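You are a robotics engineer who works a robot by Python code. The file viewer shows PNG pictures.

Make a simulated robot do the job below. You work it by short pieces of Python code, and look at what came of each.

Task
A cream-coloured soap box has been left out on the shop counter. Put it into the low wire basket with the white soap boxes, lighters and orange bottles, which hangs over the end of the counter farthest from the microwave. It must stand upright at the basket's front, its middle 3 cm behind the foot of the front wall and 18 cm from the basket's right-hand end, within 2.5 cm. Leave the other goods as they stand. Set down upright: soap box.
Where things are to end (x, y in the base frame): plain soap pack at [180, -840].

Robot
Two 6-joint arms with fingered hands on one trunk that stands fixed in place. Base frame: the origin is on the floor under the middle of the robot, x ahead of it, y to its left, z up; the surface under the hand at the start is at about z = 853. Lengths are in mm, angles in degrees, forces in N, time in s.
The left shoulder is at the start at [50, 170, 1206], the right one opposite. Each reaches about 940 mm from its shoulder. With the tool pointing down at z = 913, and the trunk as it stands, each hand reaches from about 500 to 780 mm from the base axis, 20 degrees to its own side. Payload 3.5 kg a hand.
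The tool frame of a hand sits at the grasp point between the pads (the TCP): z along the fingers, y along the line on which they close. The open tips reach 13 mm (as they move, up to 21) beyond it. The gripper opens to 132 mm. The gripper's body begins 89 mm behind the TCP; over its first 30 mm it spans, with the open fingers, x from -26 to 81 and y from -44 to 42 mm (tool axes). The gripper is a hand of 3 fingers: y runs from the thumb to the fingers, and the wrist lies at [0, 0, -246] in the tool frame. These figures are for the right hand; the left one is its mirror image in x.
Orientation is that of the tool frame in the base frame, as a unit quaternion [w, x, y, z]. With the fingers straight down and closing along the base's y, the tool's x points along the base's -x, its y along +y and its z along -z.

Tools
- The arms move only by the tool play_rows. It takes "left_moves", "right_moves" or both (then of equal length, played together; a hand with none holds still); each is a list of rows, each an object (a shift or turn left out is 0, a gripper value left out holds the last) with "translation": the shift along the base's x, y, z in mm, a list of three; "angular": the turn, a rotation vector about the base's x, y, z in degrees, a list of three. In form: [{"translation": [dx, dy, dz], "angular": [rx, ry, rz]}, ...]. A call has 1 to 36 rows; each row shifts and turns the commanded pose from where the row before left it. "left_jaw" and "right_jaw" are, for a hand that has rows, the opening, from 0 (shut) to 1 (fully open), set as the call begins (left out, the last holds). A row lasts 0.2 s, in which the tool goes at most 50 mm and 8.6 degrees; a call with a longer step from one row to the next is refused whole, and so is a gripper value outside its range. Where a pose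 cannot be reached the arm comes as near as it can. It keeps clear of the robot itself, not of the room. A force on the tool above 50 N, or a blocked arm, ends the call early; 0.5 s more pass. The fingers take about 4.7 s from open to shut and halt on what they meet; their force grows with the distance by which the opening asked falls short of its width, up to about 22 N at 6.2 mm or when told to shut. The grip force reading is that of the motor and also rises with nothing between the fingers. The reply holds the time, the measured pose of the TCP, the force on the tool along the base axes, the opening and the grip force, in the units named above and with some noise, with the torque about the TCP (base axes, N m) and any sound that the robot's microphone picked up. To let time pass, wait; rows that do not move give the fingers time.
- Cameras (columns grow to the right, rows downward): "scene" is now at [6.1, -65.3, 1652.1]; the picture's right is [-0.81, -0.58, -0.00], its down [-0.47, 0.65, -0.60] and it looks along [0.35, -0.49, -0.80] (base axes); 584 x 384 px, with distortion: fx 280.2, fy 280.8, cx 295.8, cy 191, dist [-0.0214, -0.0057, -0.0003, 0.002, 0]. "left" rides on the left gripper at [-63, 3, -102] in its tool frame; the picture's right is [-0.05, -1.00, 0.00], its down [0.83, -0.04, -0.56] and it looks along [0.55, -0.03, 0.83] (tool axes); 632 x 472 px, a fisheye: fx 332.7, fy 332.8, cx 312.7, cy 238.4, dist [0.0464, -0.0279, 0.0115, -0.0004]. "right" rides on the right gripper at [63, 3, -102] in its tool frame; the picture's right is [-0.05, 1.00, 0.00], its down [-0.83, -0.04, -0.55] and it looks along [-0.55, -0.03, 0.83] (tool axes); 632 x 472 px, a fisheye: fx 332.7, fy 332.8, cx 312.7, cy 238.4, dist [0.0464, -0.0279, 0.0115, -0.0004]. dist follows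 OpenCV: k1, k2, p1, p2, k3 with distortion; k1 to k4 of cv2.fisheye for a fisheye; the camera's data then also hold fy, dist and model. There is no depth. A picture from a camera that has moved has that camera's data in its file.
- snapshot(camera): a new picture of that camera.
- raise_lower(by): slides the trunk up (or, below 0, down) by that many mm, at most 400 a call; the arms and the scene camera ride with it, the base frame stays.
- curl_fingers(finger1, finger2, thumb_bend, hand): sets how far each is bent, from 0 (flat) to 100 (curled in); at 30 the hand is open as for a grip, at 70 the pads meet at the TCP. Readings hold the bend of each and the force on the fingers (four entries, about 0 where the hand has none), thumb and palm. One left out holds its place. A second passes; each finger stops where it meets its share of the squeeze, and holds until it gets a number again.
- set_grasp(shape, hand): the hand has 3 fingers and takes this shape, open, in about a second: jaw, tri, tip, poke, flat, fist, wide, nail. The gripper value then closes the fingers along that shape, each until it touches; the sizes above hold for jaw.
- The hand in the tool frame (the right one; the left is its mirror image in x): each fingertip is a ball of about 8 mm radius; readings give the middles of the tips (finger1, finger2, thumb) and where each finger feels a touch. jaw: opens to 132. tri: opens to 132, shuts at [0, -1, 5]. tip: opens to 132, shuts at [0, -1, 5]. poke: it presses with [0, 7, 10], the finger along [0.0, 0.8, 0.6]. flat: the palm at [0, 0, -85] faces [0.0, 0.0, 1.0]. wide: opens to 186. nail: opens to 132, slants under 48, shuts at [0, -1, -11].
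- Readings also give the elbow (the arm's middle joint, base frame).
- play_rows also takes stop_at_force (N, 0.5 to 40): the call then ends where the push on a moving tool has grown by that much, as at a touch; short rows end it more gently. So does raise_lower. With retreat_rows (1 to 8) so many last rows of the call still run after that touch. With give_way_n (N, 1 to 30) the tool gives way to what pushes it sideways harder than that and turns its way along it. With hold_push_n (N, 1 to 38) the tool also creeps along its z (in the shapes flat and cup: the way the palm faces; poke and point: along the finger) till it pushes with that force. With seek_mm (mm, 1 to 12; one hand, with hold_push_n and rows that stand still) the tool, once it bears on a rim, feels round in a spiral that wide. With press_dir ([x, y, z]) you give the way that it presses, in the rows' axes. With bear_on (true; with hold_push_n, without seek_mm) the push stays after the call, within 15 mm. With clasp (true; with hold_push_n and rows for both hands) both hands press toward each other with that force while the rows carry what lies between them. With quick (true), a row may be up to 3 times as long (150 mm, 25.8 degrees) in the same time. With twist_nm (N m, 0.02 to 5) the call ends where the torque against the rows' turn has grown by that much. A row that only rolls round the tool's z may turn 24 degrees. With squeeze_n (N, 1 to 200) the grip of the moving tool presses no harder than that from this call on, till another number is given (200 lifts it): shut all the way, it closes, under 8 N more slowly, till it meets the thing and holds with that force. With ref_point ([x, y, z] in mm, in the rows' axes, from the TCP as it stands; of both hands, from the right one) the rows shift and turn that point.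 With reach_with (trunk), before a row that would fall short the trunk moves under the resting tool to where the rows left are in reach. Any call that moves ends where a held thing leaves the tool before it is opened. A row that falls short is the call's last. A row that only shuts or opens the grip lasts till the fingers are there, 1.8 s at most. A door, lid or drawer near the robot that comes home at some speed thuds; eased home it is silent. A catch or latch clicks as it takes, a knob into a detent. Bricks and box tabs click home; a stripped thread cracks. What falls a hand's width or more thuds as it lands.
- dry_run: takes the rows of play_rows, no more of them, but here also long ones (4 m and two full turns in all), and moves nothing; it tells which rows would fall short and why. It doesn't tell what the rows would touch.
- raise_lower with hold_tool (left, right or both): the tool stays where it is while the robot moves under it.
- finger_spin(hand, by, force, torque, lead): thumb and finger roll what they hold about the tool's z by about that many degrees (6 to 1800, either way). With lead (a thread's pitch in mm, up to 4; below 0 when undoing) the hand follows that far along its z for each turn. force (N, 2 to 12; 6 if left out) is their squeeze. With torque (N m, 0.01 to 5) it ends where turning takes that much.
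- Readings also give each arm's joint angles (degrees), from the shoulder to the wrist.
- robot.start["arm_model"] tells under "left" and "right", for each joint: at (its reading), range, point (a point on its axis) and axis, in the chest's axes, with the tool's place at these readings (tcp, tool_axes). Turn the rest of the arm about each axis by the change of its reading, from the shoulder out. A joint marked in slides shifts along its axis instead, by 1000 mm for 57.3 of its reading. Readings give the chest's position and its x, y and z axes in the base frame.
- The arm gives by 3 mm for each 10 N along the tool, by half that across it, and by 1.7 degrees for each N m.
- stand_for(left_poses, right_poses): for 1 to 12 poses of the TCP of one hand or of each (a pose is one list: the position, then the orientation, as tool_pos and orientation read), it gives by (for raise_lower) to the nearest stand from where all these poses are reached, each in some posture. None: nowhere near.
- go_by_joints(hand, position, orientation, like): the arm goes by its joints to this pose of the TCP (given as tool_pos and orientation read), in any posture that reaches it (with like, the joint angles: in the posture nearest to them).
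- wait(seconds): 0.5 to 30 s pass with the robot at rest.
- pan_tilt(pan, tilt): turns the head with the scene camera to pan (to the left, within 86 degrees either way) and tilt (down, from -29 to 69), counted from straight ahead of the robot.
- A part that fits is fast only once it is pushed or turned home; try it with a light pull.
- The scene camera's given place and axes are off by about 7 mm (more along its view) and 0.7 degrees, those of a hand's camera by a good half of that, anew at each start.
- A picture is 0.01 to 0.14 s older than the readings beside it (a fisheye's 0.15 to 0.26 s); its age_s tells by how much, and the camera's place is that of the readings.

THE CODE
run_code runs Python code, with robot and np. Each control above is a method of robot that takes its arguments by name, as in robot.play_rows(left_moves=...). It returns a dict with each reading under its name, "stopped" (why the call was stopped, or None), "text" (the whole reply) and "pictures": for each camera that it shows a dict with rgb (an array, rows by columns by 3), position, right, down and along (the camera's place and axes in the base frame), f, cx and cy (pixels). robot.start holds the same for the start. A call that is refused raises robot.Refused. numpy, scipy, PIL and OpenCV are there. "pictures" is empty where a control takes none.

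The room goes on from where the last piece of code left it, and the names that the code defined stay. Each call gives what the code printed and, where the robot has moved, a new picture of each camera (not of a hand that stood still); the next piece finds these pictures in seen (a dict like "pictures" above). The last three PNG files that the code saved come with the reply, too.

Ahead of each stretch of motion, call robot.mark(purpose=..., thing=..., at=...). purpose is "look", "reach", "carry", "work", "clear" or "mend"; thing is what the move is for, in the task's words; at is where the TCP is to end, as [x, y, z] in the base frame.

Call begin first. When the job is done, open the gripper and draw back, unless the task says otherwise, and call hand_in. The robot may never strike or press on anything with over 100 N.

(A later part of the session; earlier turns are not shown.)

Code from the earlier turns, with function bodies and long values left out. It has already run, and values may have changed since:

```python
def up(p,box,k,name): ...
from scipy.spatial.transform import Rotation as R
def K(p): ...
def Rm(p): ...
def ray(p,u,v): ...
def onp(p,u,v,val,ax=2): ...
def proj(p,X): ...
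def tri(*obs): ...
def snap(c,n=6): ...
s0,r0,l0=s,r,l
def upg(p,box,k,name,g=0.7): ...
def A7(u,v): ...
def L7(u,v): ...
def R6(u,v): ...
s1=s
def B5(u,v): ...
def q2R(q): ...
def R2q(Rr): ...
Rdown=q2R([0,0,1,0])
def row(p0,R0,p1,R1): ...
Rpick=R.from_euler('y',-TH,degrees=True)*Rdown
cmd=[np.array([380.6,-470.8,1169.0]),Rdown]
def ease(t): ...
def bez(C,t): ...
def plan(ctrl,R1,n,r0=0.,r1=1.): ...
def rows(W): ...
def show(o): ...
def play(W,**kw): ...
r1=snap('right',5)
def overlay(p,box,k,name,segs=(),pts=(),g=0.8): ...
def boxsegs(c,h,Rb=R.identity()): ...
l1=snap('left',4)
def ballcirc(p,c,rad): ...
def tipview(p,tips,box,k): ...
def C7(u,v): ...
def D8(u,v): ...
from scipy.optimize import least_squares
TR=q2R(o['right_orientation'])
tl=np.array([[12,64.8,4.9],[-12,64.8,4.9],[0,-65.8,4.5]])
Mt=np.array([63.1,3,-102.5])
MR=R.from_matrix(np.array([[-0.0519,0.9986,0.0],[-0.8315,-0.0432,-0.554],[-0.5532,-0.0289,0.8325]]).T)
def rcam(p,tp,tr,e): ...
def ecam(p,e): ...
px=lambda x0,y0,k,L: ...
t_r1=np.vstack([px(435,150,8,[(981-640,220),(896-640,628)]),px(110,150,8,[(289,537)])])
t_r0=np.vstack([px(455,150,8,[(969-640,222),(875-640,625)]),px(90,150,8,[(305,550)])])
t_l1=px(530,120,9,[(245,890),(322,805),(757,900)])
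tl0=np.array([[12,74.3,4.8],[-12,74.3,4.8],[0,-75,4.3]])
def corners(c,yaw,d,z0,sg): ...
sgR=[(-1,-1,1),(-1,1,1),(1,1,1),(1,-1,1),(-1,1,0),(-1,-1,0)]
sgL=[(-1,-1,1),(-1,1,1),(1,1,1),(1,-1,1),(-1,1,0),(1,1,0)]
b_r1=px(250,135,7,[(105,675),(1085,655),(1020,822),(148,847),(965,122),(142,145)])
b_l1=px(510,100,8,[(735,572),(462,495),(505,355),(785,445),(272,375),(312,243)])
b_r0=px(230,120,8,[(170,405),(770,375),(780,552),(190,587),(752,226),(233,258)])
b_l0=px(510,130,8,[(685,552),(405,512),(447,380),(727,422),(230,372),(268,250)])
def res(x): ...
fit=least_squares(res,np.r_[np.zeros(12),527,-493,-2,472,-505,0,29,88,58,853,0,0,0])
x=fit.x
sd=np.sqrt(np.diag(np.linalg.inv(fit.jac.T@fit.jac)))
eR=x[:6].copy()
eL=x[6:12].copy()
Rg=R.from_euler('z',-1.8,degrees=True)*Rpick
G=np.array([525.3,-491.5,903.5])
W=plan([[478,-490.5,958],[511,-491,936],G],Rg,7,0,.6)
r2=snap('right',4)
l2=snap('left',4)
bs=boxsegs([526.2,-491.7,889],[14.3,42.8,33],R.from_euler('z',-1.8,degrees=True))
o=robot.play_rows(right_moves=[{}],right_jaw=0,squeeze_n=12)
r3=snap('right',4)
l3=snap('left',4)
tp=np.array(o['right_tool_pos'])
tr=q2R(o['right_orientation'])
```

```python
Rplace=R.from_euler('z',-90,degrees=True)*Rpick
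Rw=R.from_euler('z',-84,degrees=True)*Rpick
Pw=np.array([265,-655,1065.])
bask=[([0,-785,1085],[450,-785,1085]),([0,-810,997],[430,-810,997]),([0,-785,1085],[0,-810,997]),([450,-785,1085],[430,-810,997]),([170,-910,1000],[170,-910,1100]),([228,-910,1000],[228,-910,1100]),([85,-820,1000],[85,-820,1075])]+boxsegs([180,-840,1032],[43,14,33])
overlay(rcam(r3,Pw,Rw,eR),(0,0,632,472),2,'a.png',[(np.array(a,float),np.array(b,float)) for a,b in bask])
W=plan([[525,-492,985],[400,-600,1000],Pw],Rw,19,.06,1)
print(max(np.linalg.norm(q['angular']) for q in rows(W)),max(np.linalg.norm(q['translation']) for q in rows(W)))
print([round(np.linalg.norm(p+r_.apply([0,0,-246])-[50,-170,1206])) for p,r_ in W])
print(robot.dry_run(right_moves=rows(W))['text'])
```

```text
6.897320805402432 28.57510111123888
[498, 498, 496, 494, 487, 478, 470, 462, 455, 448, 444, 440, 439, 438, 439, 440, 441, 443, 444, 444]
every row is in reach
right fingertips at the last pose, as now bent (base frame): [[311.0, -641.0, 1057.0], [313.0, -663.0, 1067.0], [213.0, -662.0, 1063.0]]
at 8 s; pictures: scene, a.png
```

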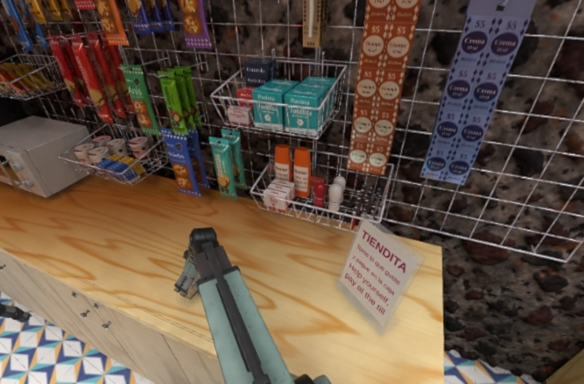

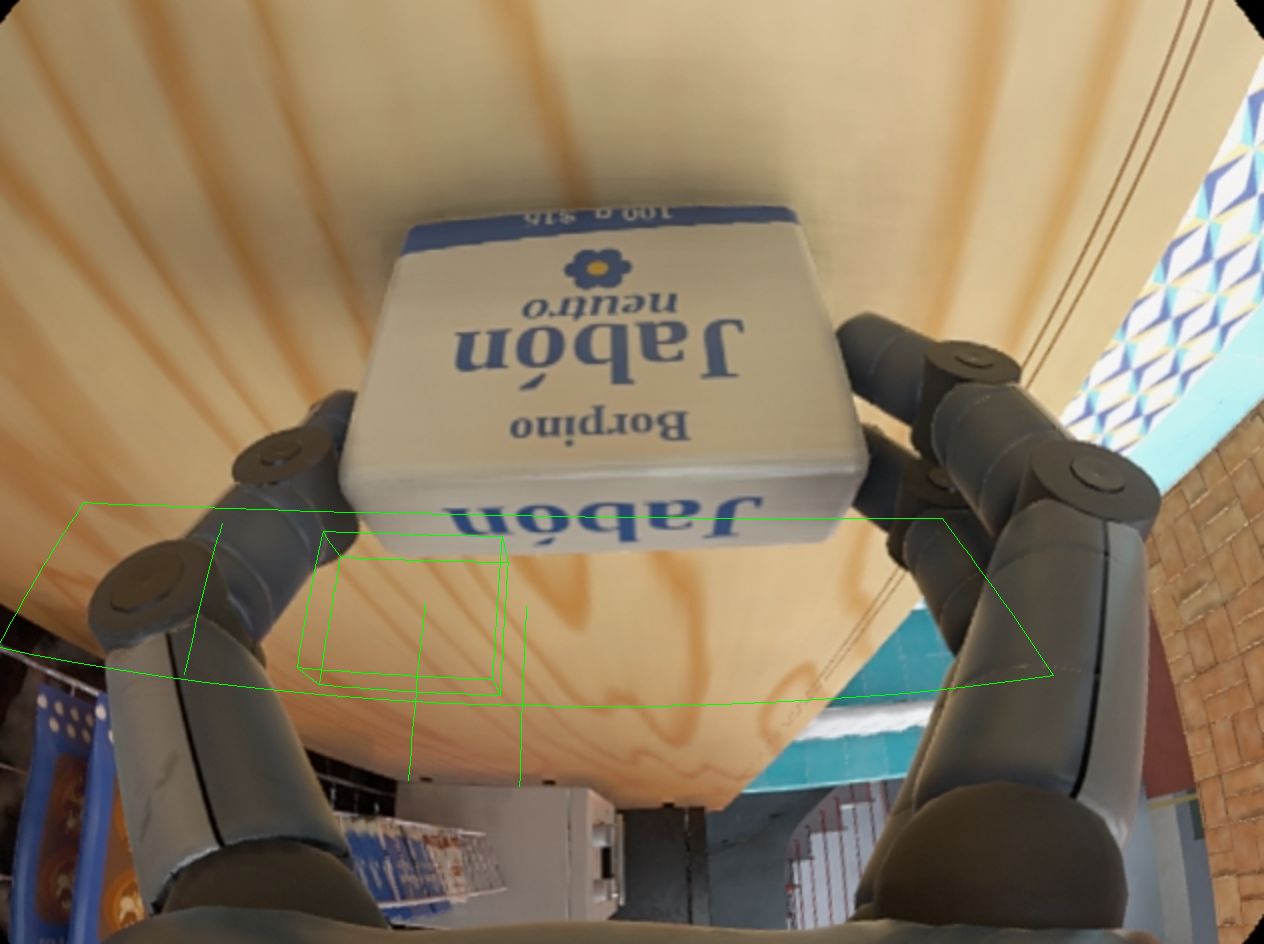

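```python
Pw=np.array([268,-652,1042.])
W=plan([[525,-492,975],[380,-600,975],Pw],Rw,17,.06,1)
d=robot.dry_run(right_moves=rows(W))['text']; print(d, max(np.linalg.norm(q['angular']) for q in rows(W)))
assert d.startswith('every row')
robot.mark(purpose="carry",thing="soap box",at=[182,-840,1048])
o=play(W)
r4=snap('right',5); l4=snap('left',3); s4=snap('scene',4)
tp4=(np.array(o['right_tool_pos'])+cmd[0])/2; tr4=q2R(o['right_orientation'])
c4=rcam(r4,tp4,tr4,eR)
bask=[(np.array(a,float),np.array(b,float)) for a,b in bask]
overlay(c4,(0,230,320,472),4,'a.png',bask,g=.65)
overlay(c4,(280,230,600,472),4,'b.png',bask,g=.65)
```

```text
every row is in reach
right fingertips at the last pose, as now bent (base frame): [[314.0, -638.0, 1034.0], [317.0, -660.0, 1044.0], [217.0, -659.0, 1040.0]] 7.706995335865356
stopped None
clock 11.8
right_tool_pos [268.8, -652.1, 1042.6]
right_orientation [0.153, 0.654, 0.728, -0.138]
right_wrist_force [0.9, 0.3, -0.6]
right_ft_torque [0.03, 0.0, -0.01]
right_opening 80.3
right_grip_force 12.0
right_finger forces [6.2, 6.1, 0.0, 0.0, 12.2, 0.0]
right_fingertips [[12.9, 47.2, 5.0], [-12.2, 46.6, 5.5], [0.0, -51.7, 3.8]]
right_joint angles [61.5, 98.3, 0.0, 1.1, -9.0, -76.2, -67.3]
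chest position [-0.2, -1.4, 1205.1]
at 12 s; pictures: scene, right, a.png, b.png
```

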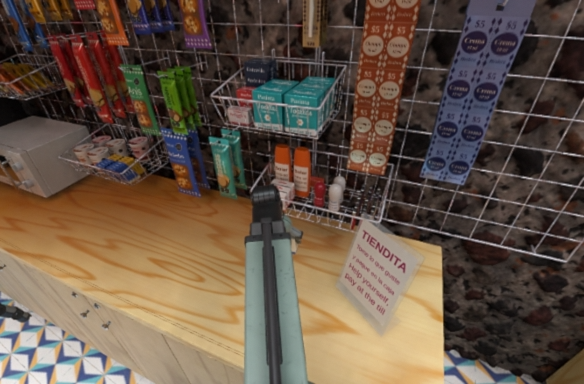

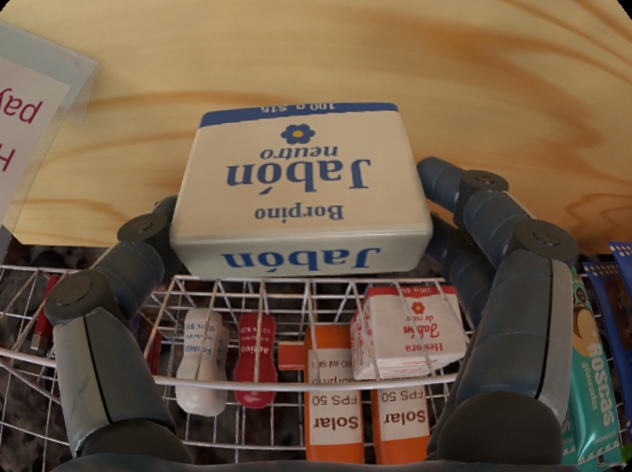

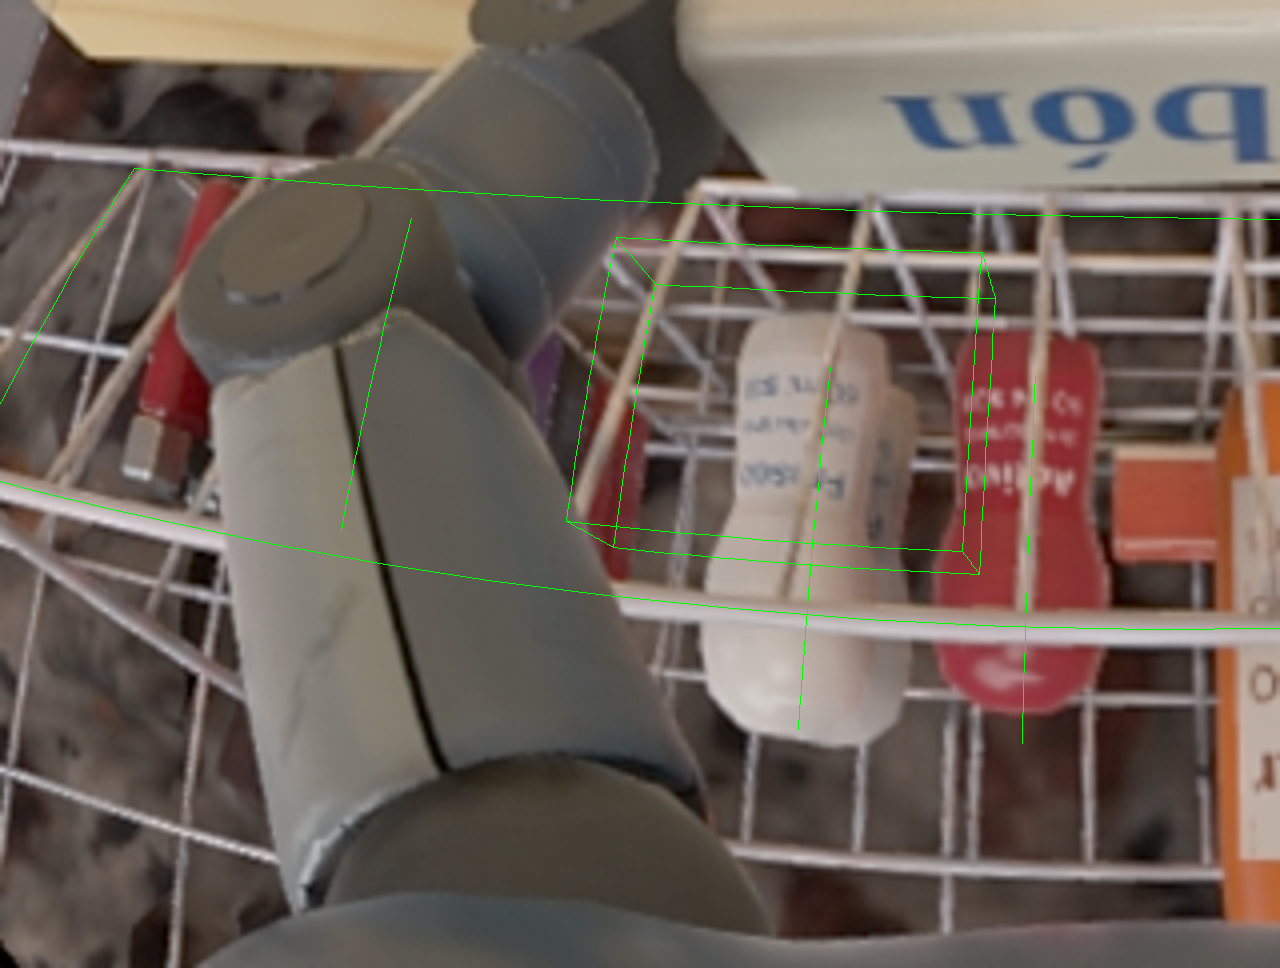

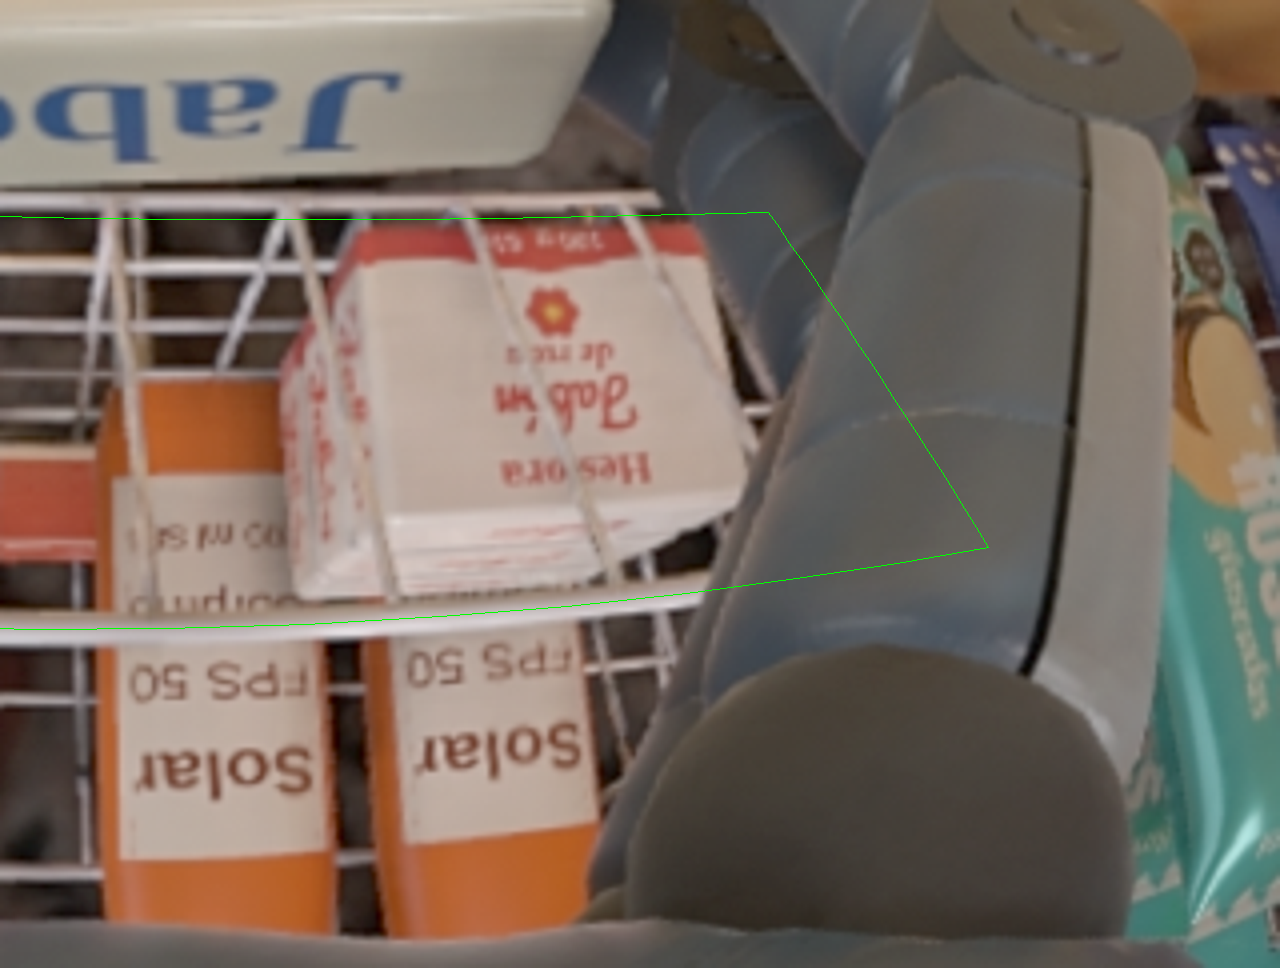

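```python
def E4(u,v): return (u/4-.5,230+v/4-.5)
def F4(u,v): return (280+u/4-.5,230+v/4-.5)
def lineyz(obs):
    A=[];b=[]
    for ob in obs:
        o_,d_=ray(*ob); n=np.array([-d_[2],d_[1]]); n/=np.linalg.norm(n); A.append(n); b.append(n@o_[1:])
    x=np.linalg.lstsq(np.array(A),np.array(b),rcond=None)[0]; return x,np.array(A)@x-b
print('foot',lineyz([(c4,*E4(150,160)),(c4,*E4(700,188)),(c4,*E4(1050,200)),(c4,*F4(620,202)),(s0,*A7(140,592)),(s0,*A7(455,727)),(s0,*A7(780,862)),(s1,*B5(358,938)),(s1,*B5(748,1038)),(rcam(r0,[380.4,-471,1169.5],Rdown,eR),*R6(168,597))]))
print('rail',lineyz([(c4,*E4(10,495)),(c4,*E4(640,600)),(c4,*E4(1025,625)),(c4,*F4(620,602)),(s0,*A7(90,458)),(s0,*A7(460,617)),(s0,*A7(1015,822)),(s1,*B5(945,1008)),(s1,*B5(305,860))]))
print('foot right end',onp(c4,*E4(150,160),-810,1))
for v in (200,262,322,372): print('floor wire',onp(c4,*E4(1150,v),993))
print('white ball',tri((c4,*E4(802,645)),(s1,*B5(726,850))),'red ball',tri((c4,*E4(1022,625)),(s1,*B5(650,840))))
print('white base front',onp(c4,*E4(810,312),996),'red base front',onp(c4,*E4(1025,328),996))
print('lighter top',tri((c4,*E4(155,470)),(s1,*B5(870,975))), onp(c4,*E4(215,182),996))
print('soap bottom',onp(c4,*F4(360,228),996),onp(c4,*F4(697,222),996), onp(c4,*F4(395,515),-815,1))
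for q in [(545,340),(620,390)]: print('lighter base',onp(c4,*E4(*q),996))
upg(l4,(560,290,632,440),8,'a.png')
upg(s4,(240,150,400,270),8,'b.png')
```

```text
foot (array([-818.7,  989.6]), array([ 0.7, -0.5, -0.2, -0.1, -1.5, -0.2,  3.2, -1.8,  1.1, -0.7]))
rail (array([-783.5, 1085.9]), array([ 1.7, -0.5, -0.9, -0.4, -1.9, -4.3,  5.6,  4.2, -3.5]))
foot right end [   4.9 -810.   994.4]
floor wire [ 260.1 -810.1  993. ]
floor wire [ 260. -844.  993.]
floor wire [ 259.8 -884.6  993. ]
floor wire [ 259.6 -926.9  993. ]
white ball (array([ 171.6, -909.3, 1079.1]), [2.4, 2.4]) red ball (array([ 229.5, -912.4, 1070.4]), [3.0, 3.0])
white base front [ 171.7 -876.5  996. ] red base front [ 227.4 -882.8  996. ]
lighter top (array([  46.1, -806. , 1076.7]), [6.5, 6.5]) [  23.9 -816.5  996. ]
soap bottom [ 332.2 -817.   996. ] [ 414.4 -816.8  996. ] [ 333.1 -815.  1060.2]
lighter base [  79.3 -914.3  996. ]
lighter base [  86.3 -960.4  996. ]
at 12 s; pictures: a.png, b.png
```

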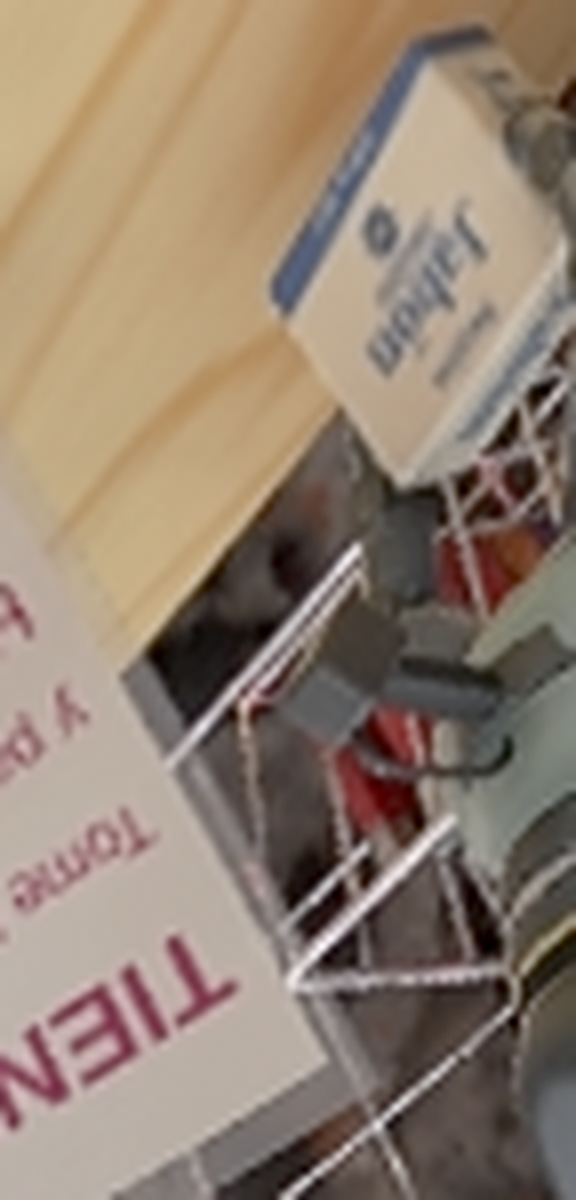

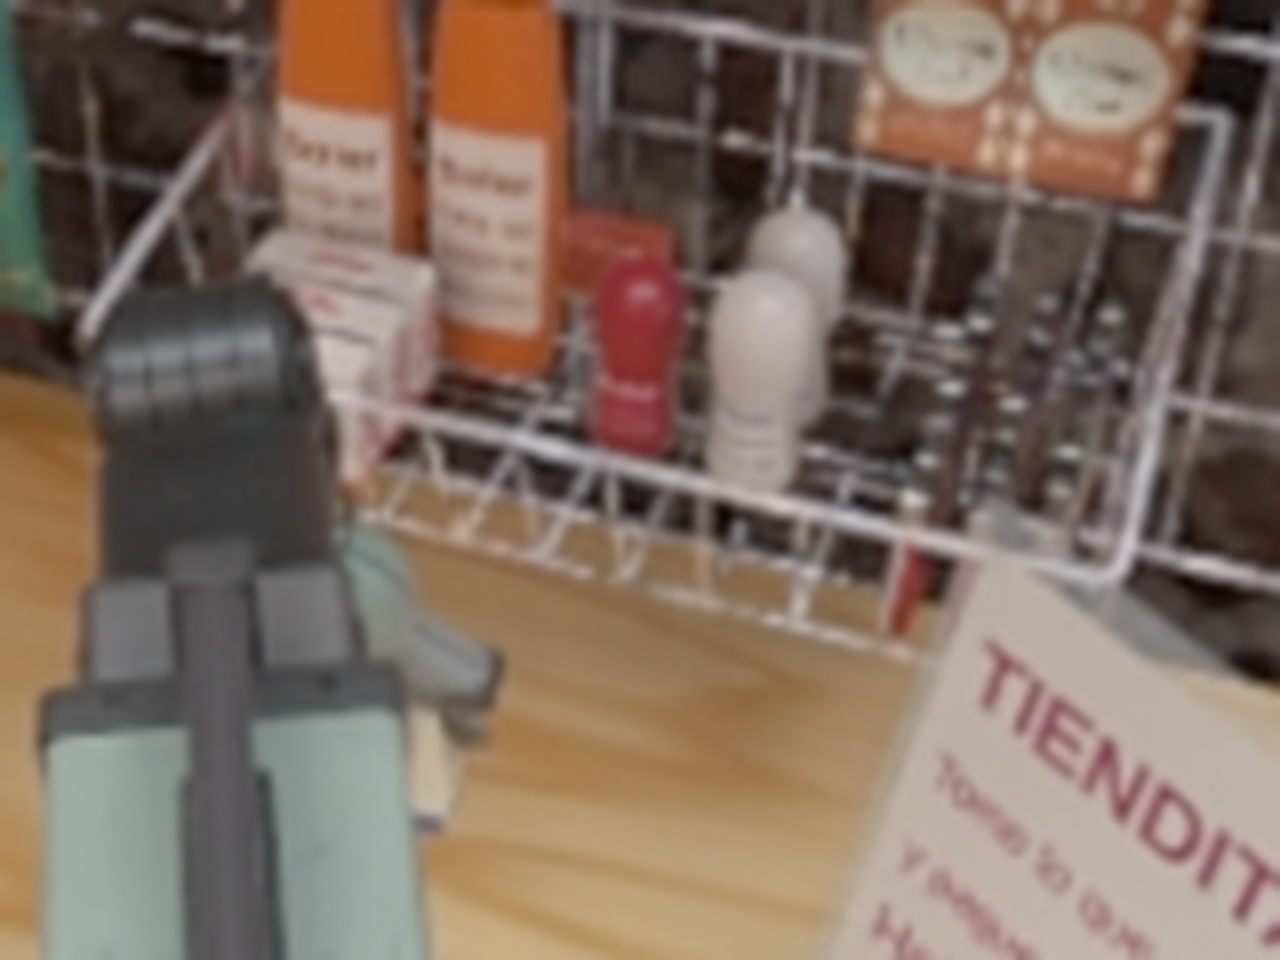

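```python
def clear(W):
    for p,r_ in W:
        bc=p+[0,-1.3,-17]; dd=np.maximum(np.abs(np.array([-784,1086])-bc[1:])-[15,33],0)
        w=p+r_.apply([0,0,-246]); a=np.array([205,-790,1330.]); b=np.array([205,-765,1425.])
        t=np.clip((w-a)@(b-a)/((b-a)@(b-a)),0,1); q=a+t*(b-a); q[0]=max(205,w[0])
        print(p,'box-rail %.0f'%np.linalg.norm(dd),'rail in tool',r_.inv().apply(np.array([p[0],-784,1086])-p)[[0,2]],'wrist-upper %.0f'%np.linalg.norm(w-q),'reach %.0f'%np.linalg.norm(w-[50,-170,1206]))
W=plan([[220,-682,1090],[172,-725,1200],[182,-825,1205],[182,-836,1118]],Rplace,13,0,.5)
clear(W); print(robot.dry_run(right_moves=rows(W))['text'])
```

```text
[ 268. -652. 1042.] box-rail 119 rail in tool [-137.8   13.2] wrist-upper 246 reach 439
[ 264.8 -654.  1045.3] box-rail 116 rail in tool [-134.7   15.4] wrist-upper 243 reach 440
[ 256.4 -659.6 1054.9] box-rail 109 rail in tool [-125.8   22. ] wrist-upper 235 reach 443
[ 244.6 -668.3 1070.3] box-rail 99 rail in tool [-111.7   32.5] wrist-upper 223 reach 449
[ 231.2 -680.3 1090.3] box-rail 87 rail in tool [-92.8  46.1] wrist-upper 207 reach 459
[ 217.5 -695.8 1113.3] box-rail 72 rail in tool [-69.4  60.8] wrist-upper 186 reach 475
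[ 204.5 -715.6 1136.9] box-rail 52 rail in tool [-41.7  74.3] wrist-upper 161 reach 496
[ 193.6 -740.3 1157.9] box-rail 35 rail in tool [-10.7  83.4] wrist-upper 132 reach 522
[ 185.7 -769.7 1171.3] box-rail 35 rail in tool [21.6 83.8] wrist-upper 101 reach 551
[ 182.  -800.  1170.4] box-rail 34 rail in tool [48.9 70.6] wrist-upper 74 reach 578
[ 181.5 -821.6 1155. ] box-rail 31 rail in tool [62.4 47.7] wrist-upper 58 reach 593
[ 181.8 -831.7 1136.4] box-rail 34 rail in tool [64.1 26.6] wrist-upper 54 reach 597
[ 182.  -835.2 1122.9] box-rail 38 rail in tool [61.8 12.9] wrist-upper 54 reach 597
[ 182. -836. 1118.] box-rail 38 rail in tool [60.5  8.1] wrist-upper 54 reach 597
every row is in reach
right fingertips at the last pose, as now bent (base frame): [[229.0, -827.0, 1110.0], [229.0, -849.0, 1120.0], [130.0, -837.0, 1116.0]]
at 12 s; pictures: scene
```

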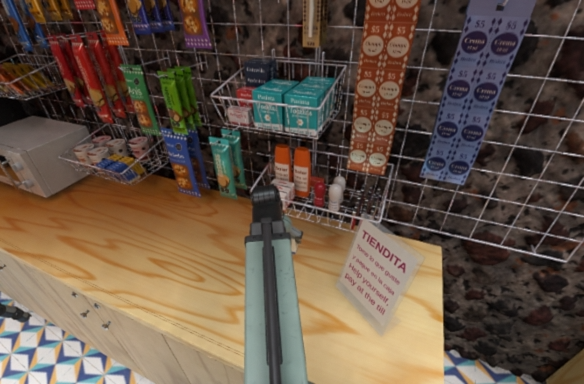

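```python
W=plan([[220,-682,1090],[170,-725,1200],[181,-815,1205],[182,-830,1112]],Rplace,13,0,.5)
clear(W[6:])
robot.mark(purpose="carry",thing="soap box",at=[182,-841,1045])
o=play(W)
r5=snap('right',5); l5=snap('left',3); s5=snap('scene',4)
tp5=(np.array(o['right_tool_pos'])+cmd[0])/2; tr5=q2R(o['right_orientation'])
c5=rcam(r5,tp5,tr5,eR)
overlay(c5,(0,0,632,472),2,'a.png',bask,g=.65)
upg(s5,(240,70,420,250),6,'b.png')
```

```text
[ 203.8 -713.9 1136.6] box-rail 54 rail in tool [-43.4  74.7] wrist-upper 162 reach 494
[ 192.4 -737.9 1157.8] box-rail 37 rail in tool [-12.9  84.3] wrist-upper 134 reach 520
[ 184.3 -767.1 1170.8] box-rail 35 rail in tool [19.1 84.4] wrist-upper 104 reach 549
[ 181.  -796.9 1167.1] box-rail 31 rail in tool [44.8 68.9] wrist-upper 78 reach 574
[ 181.1 -816.4 1149.2] box-rail 23 rail in tool [55.3 44.6] wrist-upper 65 reach 586
[ 181.7 -825.6 1130.3] box-rail 28 rail in tool [56.  23.5] wrist-upper 61 reach 590
[ 181.9 -829.1 1116.9] box-rail 31 rail in tool [53.8  9.9] wrist-upper 61 reach 590
[ 182. -830. 1112.] box-rail 32 rail in tool [52.6  5. ] wrist-upper 61 reach 590
stopped None
clock 14.9
right_tool_pos [182.4, -830.4, 1113.5]
right_orientation [0.147, 0.691, 0.692, -0.147]
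right_wrist_force [-0.6, -0.7, -1.1]
right_ft_torque [0.0, 0.02, 0.01]
right_opening 80.3
right_grip_force 12.6
right_finger forces [6.0, 6.0, 0.0, 0.1, 12.0, 0.0]
right_fingertips [[12.9, 47.2, 5.0], [-12.2, 46.6, 5.5], [0.0, -51.7, 3.8]]
right_joint angles [76.7, 103.1, 0.0, 9.8, -5.4, -79.7, -77.0]
chest position [-0.3, -1.6, 1205.1]
at 15 s; pictures: scene, right, a.png, b.png
```

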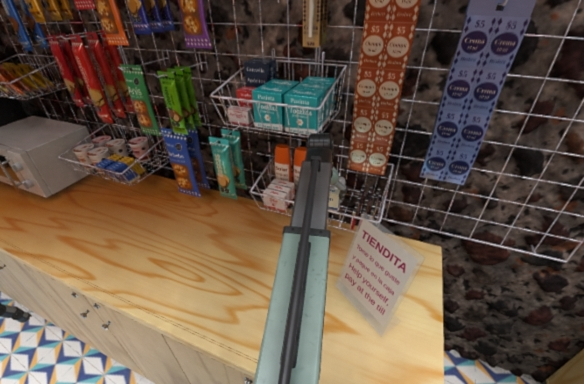

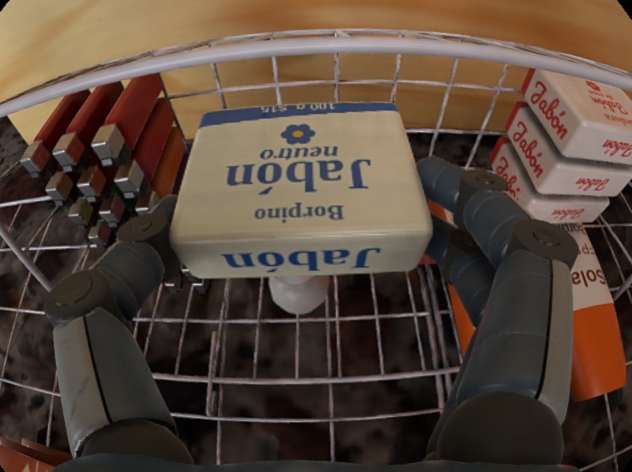

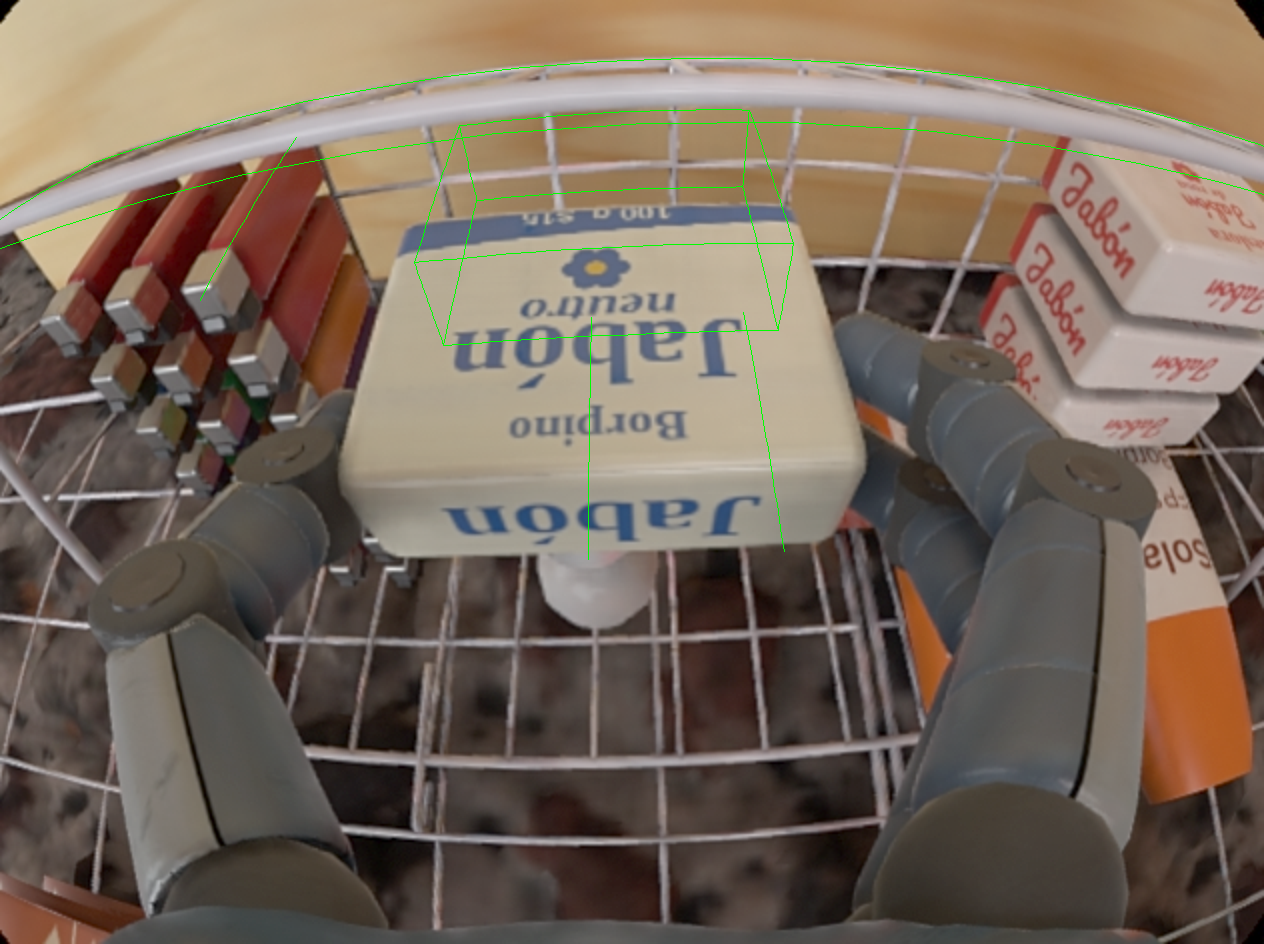

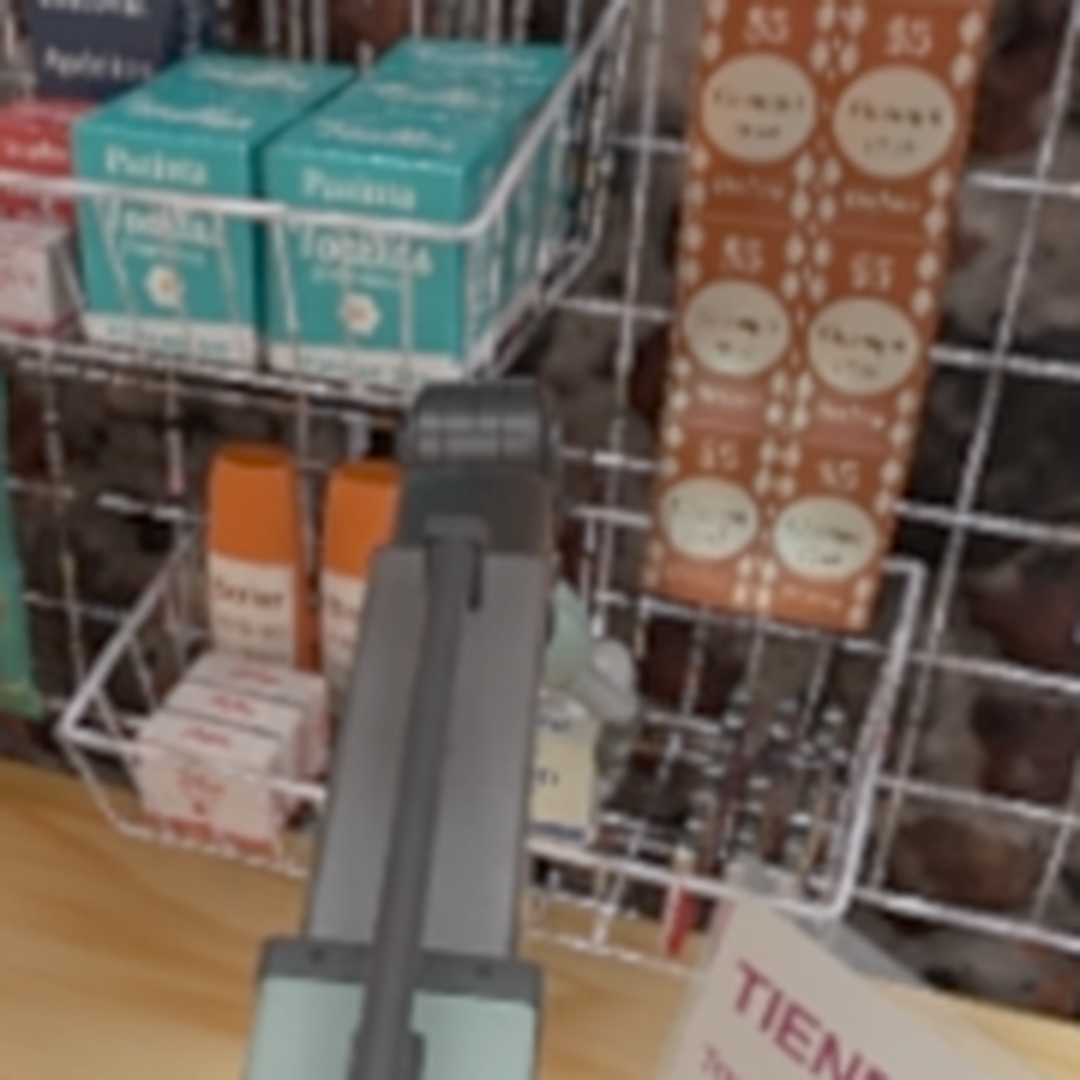

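```python
def G2(u,v): return (u/2-.5,v/2-.5)
print('rail',lineyz([(c4,*E4(640,600)),(c4,*E4(1025,625)),(c5,*G2(680,92)),(c5,*G2(400,115)),(c5,*G2(900,100))]))
print('foot',lineyz([(c4,*E4(700,188)),(c4,*E4(1050,200)),(c5,*G2(675,63)),(c5,*G2(800,65)),(c5,*G2(545,69))]))
print('wire1',lineyz([(c4,*E4(1150,262)),(c5,*G2(672,165)),(c5,*G2(790,166))]))
print('wire2',lineyz([(c4,*E4(1150,322)),(c5,*G2(870,262))]))
for q in [(236,250),(262,297),(270,320),(292,352),(315,385)]: print('lighter',onp(c5,*G2(*q),1070),onp(c5,*G2(*q),1060))
print('lighter base',onp(c5,*G2(322,170),997),onp(c5,*G2(345,230),997))
def intool(p,tp,tr,u,v,x):
    o_,d_=ray(p,u,v); o_=tr.inv().apply(o_-tp); d_=tr.inv().apply(d_); return o_+d_*(x-o_[0])/d_[0]
for q in [(145,585),(90,605),(278,455),(233,470)]: print('thumb joint',intool(c5,tp5,tr5,*G2(*q),10))
for q in [(68,290),(42,305),(108,230),(90,237)]: print('thumb joint at 113',intool(c5,tp5,tr5,*q,10))
print('white soap',onp(c5,*G2(1045,185),997),onp(c5,*G2(1125,300),1060))
```

```text
rail (array([-779.3, 1085.7]), array([ 0.2, -0.2,  0.1, -0.1,  0.1]))
foot (array([-813.8,  991.5]), array([-0.1,  0.1,  0.1,  0.1, -0.2]))
wire1 (array([-851.2,  990. ]), array([-0. , -0.2,  0.2]))
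wire2 (array([-893.3,  989.8]), array([0., 0.]))
lighter [  98.1 -811.4 1070. ] [  90.3 -818.3 1060. ]
lighter [  98.1 -826.4 1070. ] [  90.3 -834.6 1060. ]
lighter [  96.7 -834.1 1070. ] [  88.8 -843.  1060. ]
lighter [  97.6 -846.2 1070. ] [  89.7 -856.1 1060. ]
lighter [  98.5 -859.9 1070. ] [  90.7 -871.  1060. ]
lighter base [  87.7 -835.4  997. ] [  87.4 -860.9  997. ]
thumb joint [ 10.  -61.3 -51.1]
thumb joint [ 10.  -69.1 -55.5]
thumb joint [ 10.  -54.2 -19.4]
thumb joint [ 10.  -61.1 -23.3]
thumb joint at 113 [ 10.  -63.3 -50.4]
thumb joint at 113 [ 10.  -69.2 -56.7]
thumb joint at 113 [ 10.  -66.3 -20.1]
thumb joint at 113 [ 10.  -71.9 -23.9]
white soap [ 333.9 -847.   997. ] [ 330.1 -843.5 1060. ]
at 15 s; pictures: none, as the robot has not moved
```

```python
robot.mark(purpose="carry",thing="soap box",at=[183,-840,1043])
o=play(plan([[183,-840,1085],[183,-840,1054]],Rplace,5))
assert o['stopped'] is None
W=[(cmd[0]+[0,0,-1.8*i],Rplace) for i in range(11)]
o=play(W,stop_at_force=2.5)
print(o['text'][o['text'].find('right_tool_pos'):])
r6=snap('right',4); l6=snap('left',4)
upg(r6,(0,0,632,472),2,'a.png')
upg(l6,(560,290,632,440),8,'b.png')
```

```text
stopped None
clock 16.4
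right_tool_pos [183.4, -840.8, 1055.3]
right_orientation [0.147, 0.691, 0.693, -0.146]
right_wrist_force [-0.3, -0.7, -0.6]
right_ft_torque [-0.02, 0.03, 0.01]
right_opening 80.3
right_grip_force 11.6
right_finger forces [6.0, 6.0, 0.0, 0.0, 12.0, 0.0]
right_fingertips [[12.9, 47.2, 5.0], [-12.2, 46.6, 5.5], [0.0, -51.7, 3.8]]
right_joint angles [76.8, 97.4, 0.0, 9.7, -5.4, -74.0, -76.6]
chest position [-0.5, -1.0, 1206.2]
stopped stopped in row 9 (right hand): the force on the tool changed by as much as was asked; the commanded pose now lies on the row's line, as far along as the tool got
clock 18.7
right_tool_pos [183.9, -840.4, 1043.8]
right_orientation [0.147, 0.691, 0.692, -0.146]
right_wrist_force [0.3, 0.2, -0.1]
right_ft_torque [0.0, -0.01, -0.01]
right_opening 80.3
right_grip_force 12.1
right_finger forces [6.1, 6.1, 0.0, 0.0, 12.3, 0.1]
right_fingertips [[12.9, 47.2, 5.0], [-12.2, 46.6, 5.5], [0.0, -51.7, 3.8]]
right_joint angles [76.8, 96.3, 0.0, 9.6, -5.4, -72.9, -76.5]
chest position [-0.5, -0.9, 1206.1]
right_tool_pos: [183.9, -840.4, 1043.8]
right_orientation: [0.147, 0.691, 0.692, -0.146]
right_wrist_force: [0.3, 0.2, -0.1]
right_ft_torque: [0.0, -0.01, -0.01]
right_opening: 80.3
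right_grip_force: 12.1
right_shape: jaw
right_bend: [46.0, 46.0, 45.0]
right_finger forces: [6.1, 6.1, 0.0, 0.0, 12.3, 0.1]
right_fingertips: [[12.9, 47.2, 5.0], [-12.2, 46.6, 5.5], [0.0, -51.7, 3.8]]
right_touch: [[12.5, 41.8, 4.4], [-10.2, 41.0, 4.6], [0.4, -45.6, 4.2]]
right_joint angles: [76.8, 96.3, 0.0, 9.6, -5.4, -72.9, -76.5]
right_elbow: [159.9, -640.9, 1256.4]
right joints allow a turn about the tool's z of: [240.0, -90.0]
trunk travel left (down, up): [-691.0, 19.0]
chest position: [-0.5, -0.9, 1206.1]
chest axes: [[1.0, 0.0, 0.0003], [0.0, 1.0, 0.001], [-0.0003, -0.001, 1.0]]
head pan, tilt: [-68.1, 36.0]
stopped in row 9 (right hand): the force on the tool changed by as much as was asked; the commanded pose now lies on the row's line, as far along as the tool got
at 19 s; pictures: scene, right, a.png, b.png
```

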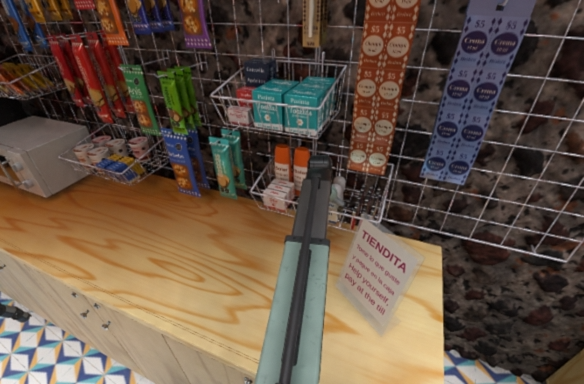

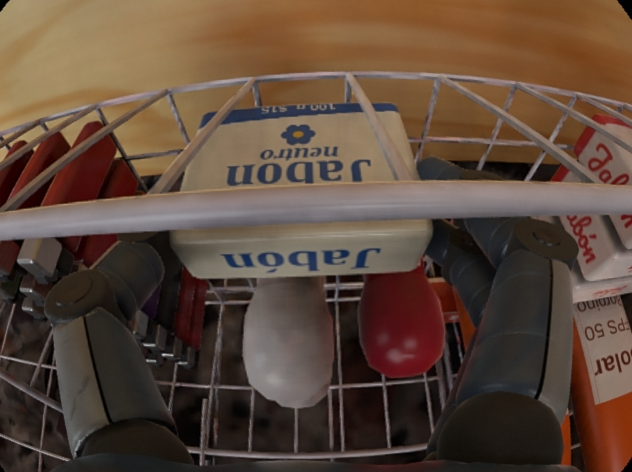

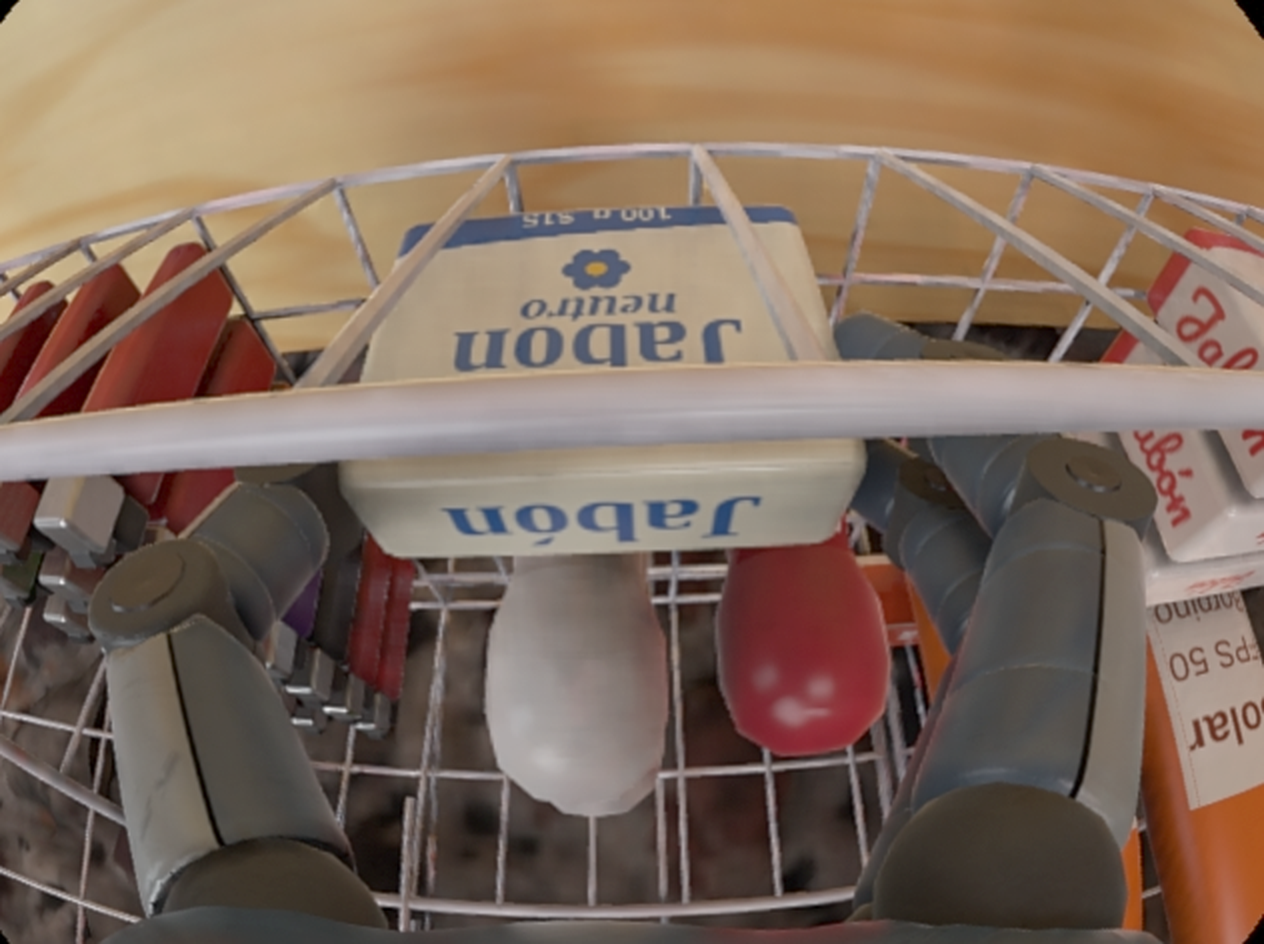

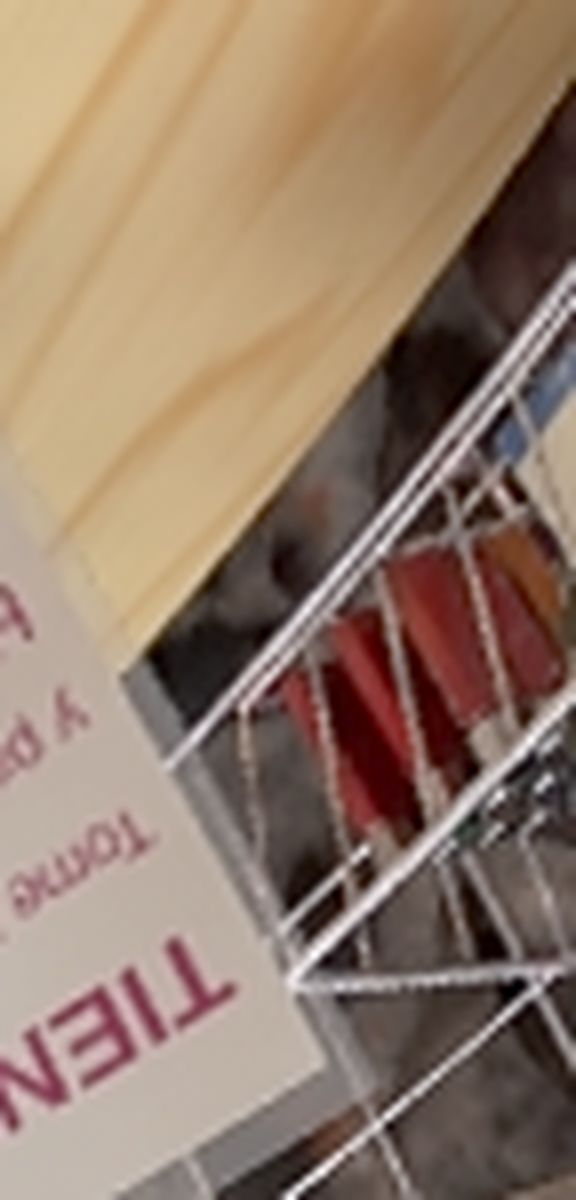

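```python
cmd[0]=np.array([183,-840,1042.6])
robot.mark(purpose="clear",thing="soap box",at=[205,-680,1165])
o=robot.play_rows(right_moves=[{}],right_jaw=104/132); show(o)
r7=snap('right',4); upg(r7,(0,0,632,472),2,'a.png')
W=plan([[182,-828,1150],[180,-800,1175],[205,-680,1160]],Rplace,11)
for p,r_ in W:
    t=p+r_.apply([12,60,5]); print(p,'tip-rail %.0f'%(np.linalg.norm(t[1:]-[-779.3,1085.7])-11), r_.inv().apply(np.array([p[0],-779.3,1085.7])-p)[[0,2]])
print(robot.dry_run(right_moves=rows(W))['text'])
```

```text
stopped None
clock 19.9
right_tool_pos [184.0, -840.4, 1044.2]
right_orientation [0.147, 0.691, 0.692, -0.147]
right_wrist_force [-1.0, 0.2, 0.5]
right_ft_torque [0.0, -0.02, 0.01]
right_opening 103.5
right_grip_force 0.2
right_finger forces [0.0, 0.1, 0.1, 0.0, 0.0, 0.0]
right_fingertips [[11.6, 59.6, 4.5], [-11.7, 60.0, 5.1], [0.0, -61.6, 4.0]]
right_joint angles [76.8, 96.4, 0.0, 9.6, -5.5, -73.0, -76.5]
chest position [-0.5, -0.8, 1206.2]
[ 183.  -840.  1042.6] tip-rail 63 [ 37.9 -64.1]
[ 182.9 -839.4 1048.2] tip-rail 58 [ 39.6 -58.7]
[ 182.8 -837.3 1063.4] tip-rail 47 [ 43.9 -44. ]
[ 182.6 -833.2 1086. ] tip-rail 35 [ 49.3 -21.7]
[ 182.5 -825.  1113.1] tip-rail 30 [52.9  6.5]
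[ 183.5 -808.6 1139.9] tip-rail 38 [48.8 37.6]
[ 186.6 -781.4 1157.3] tip-rail 52 [31.1 64.6]
[ 191.4 -750.8 1163.4] tip-rail 67 [ 5.6 82.5]
[ 196.4 -722.9 1163.8] tip-rail 84 [-19.8  94.2]
[ 200.8 -700.4 1162.2] tip-rail 100 [-40.9 102. ]
[ 203.9 -685.4 1160.7] tip-rail 111 [-55.2 106.7]
[ 205. -680. 1160.] tip-rail 115 [-60.5 108.3]
every row is in reach
right fingertips at the last pose, as now bent (base frame): [[265.0, -671.0, 1152.0], [265.0, -693.0, 1162.0], [144.0, -681.0, 1158.0]]
at 20 s; pictures: scene, right, a.png
```

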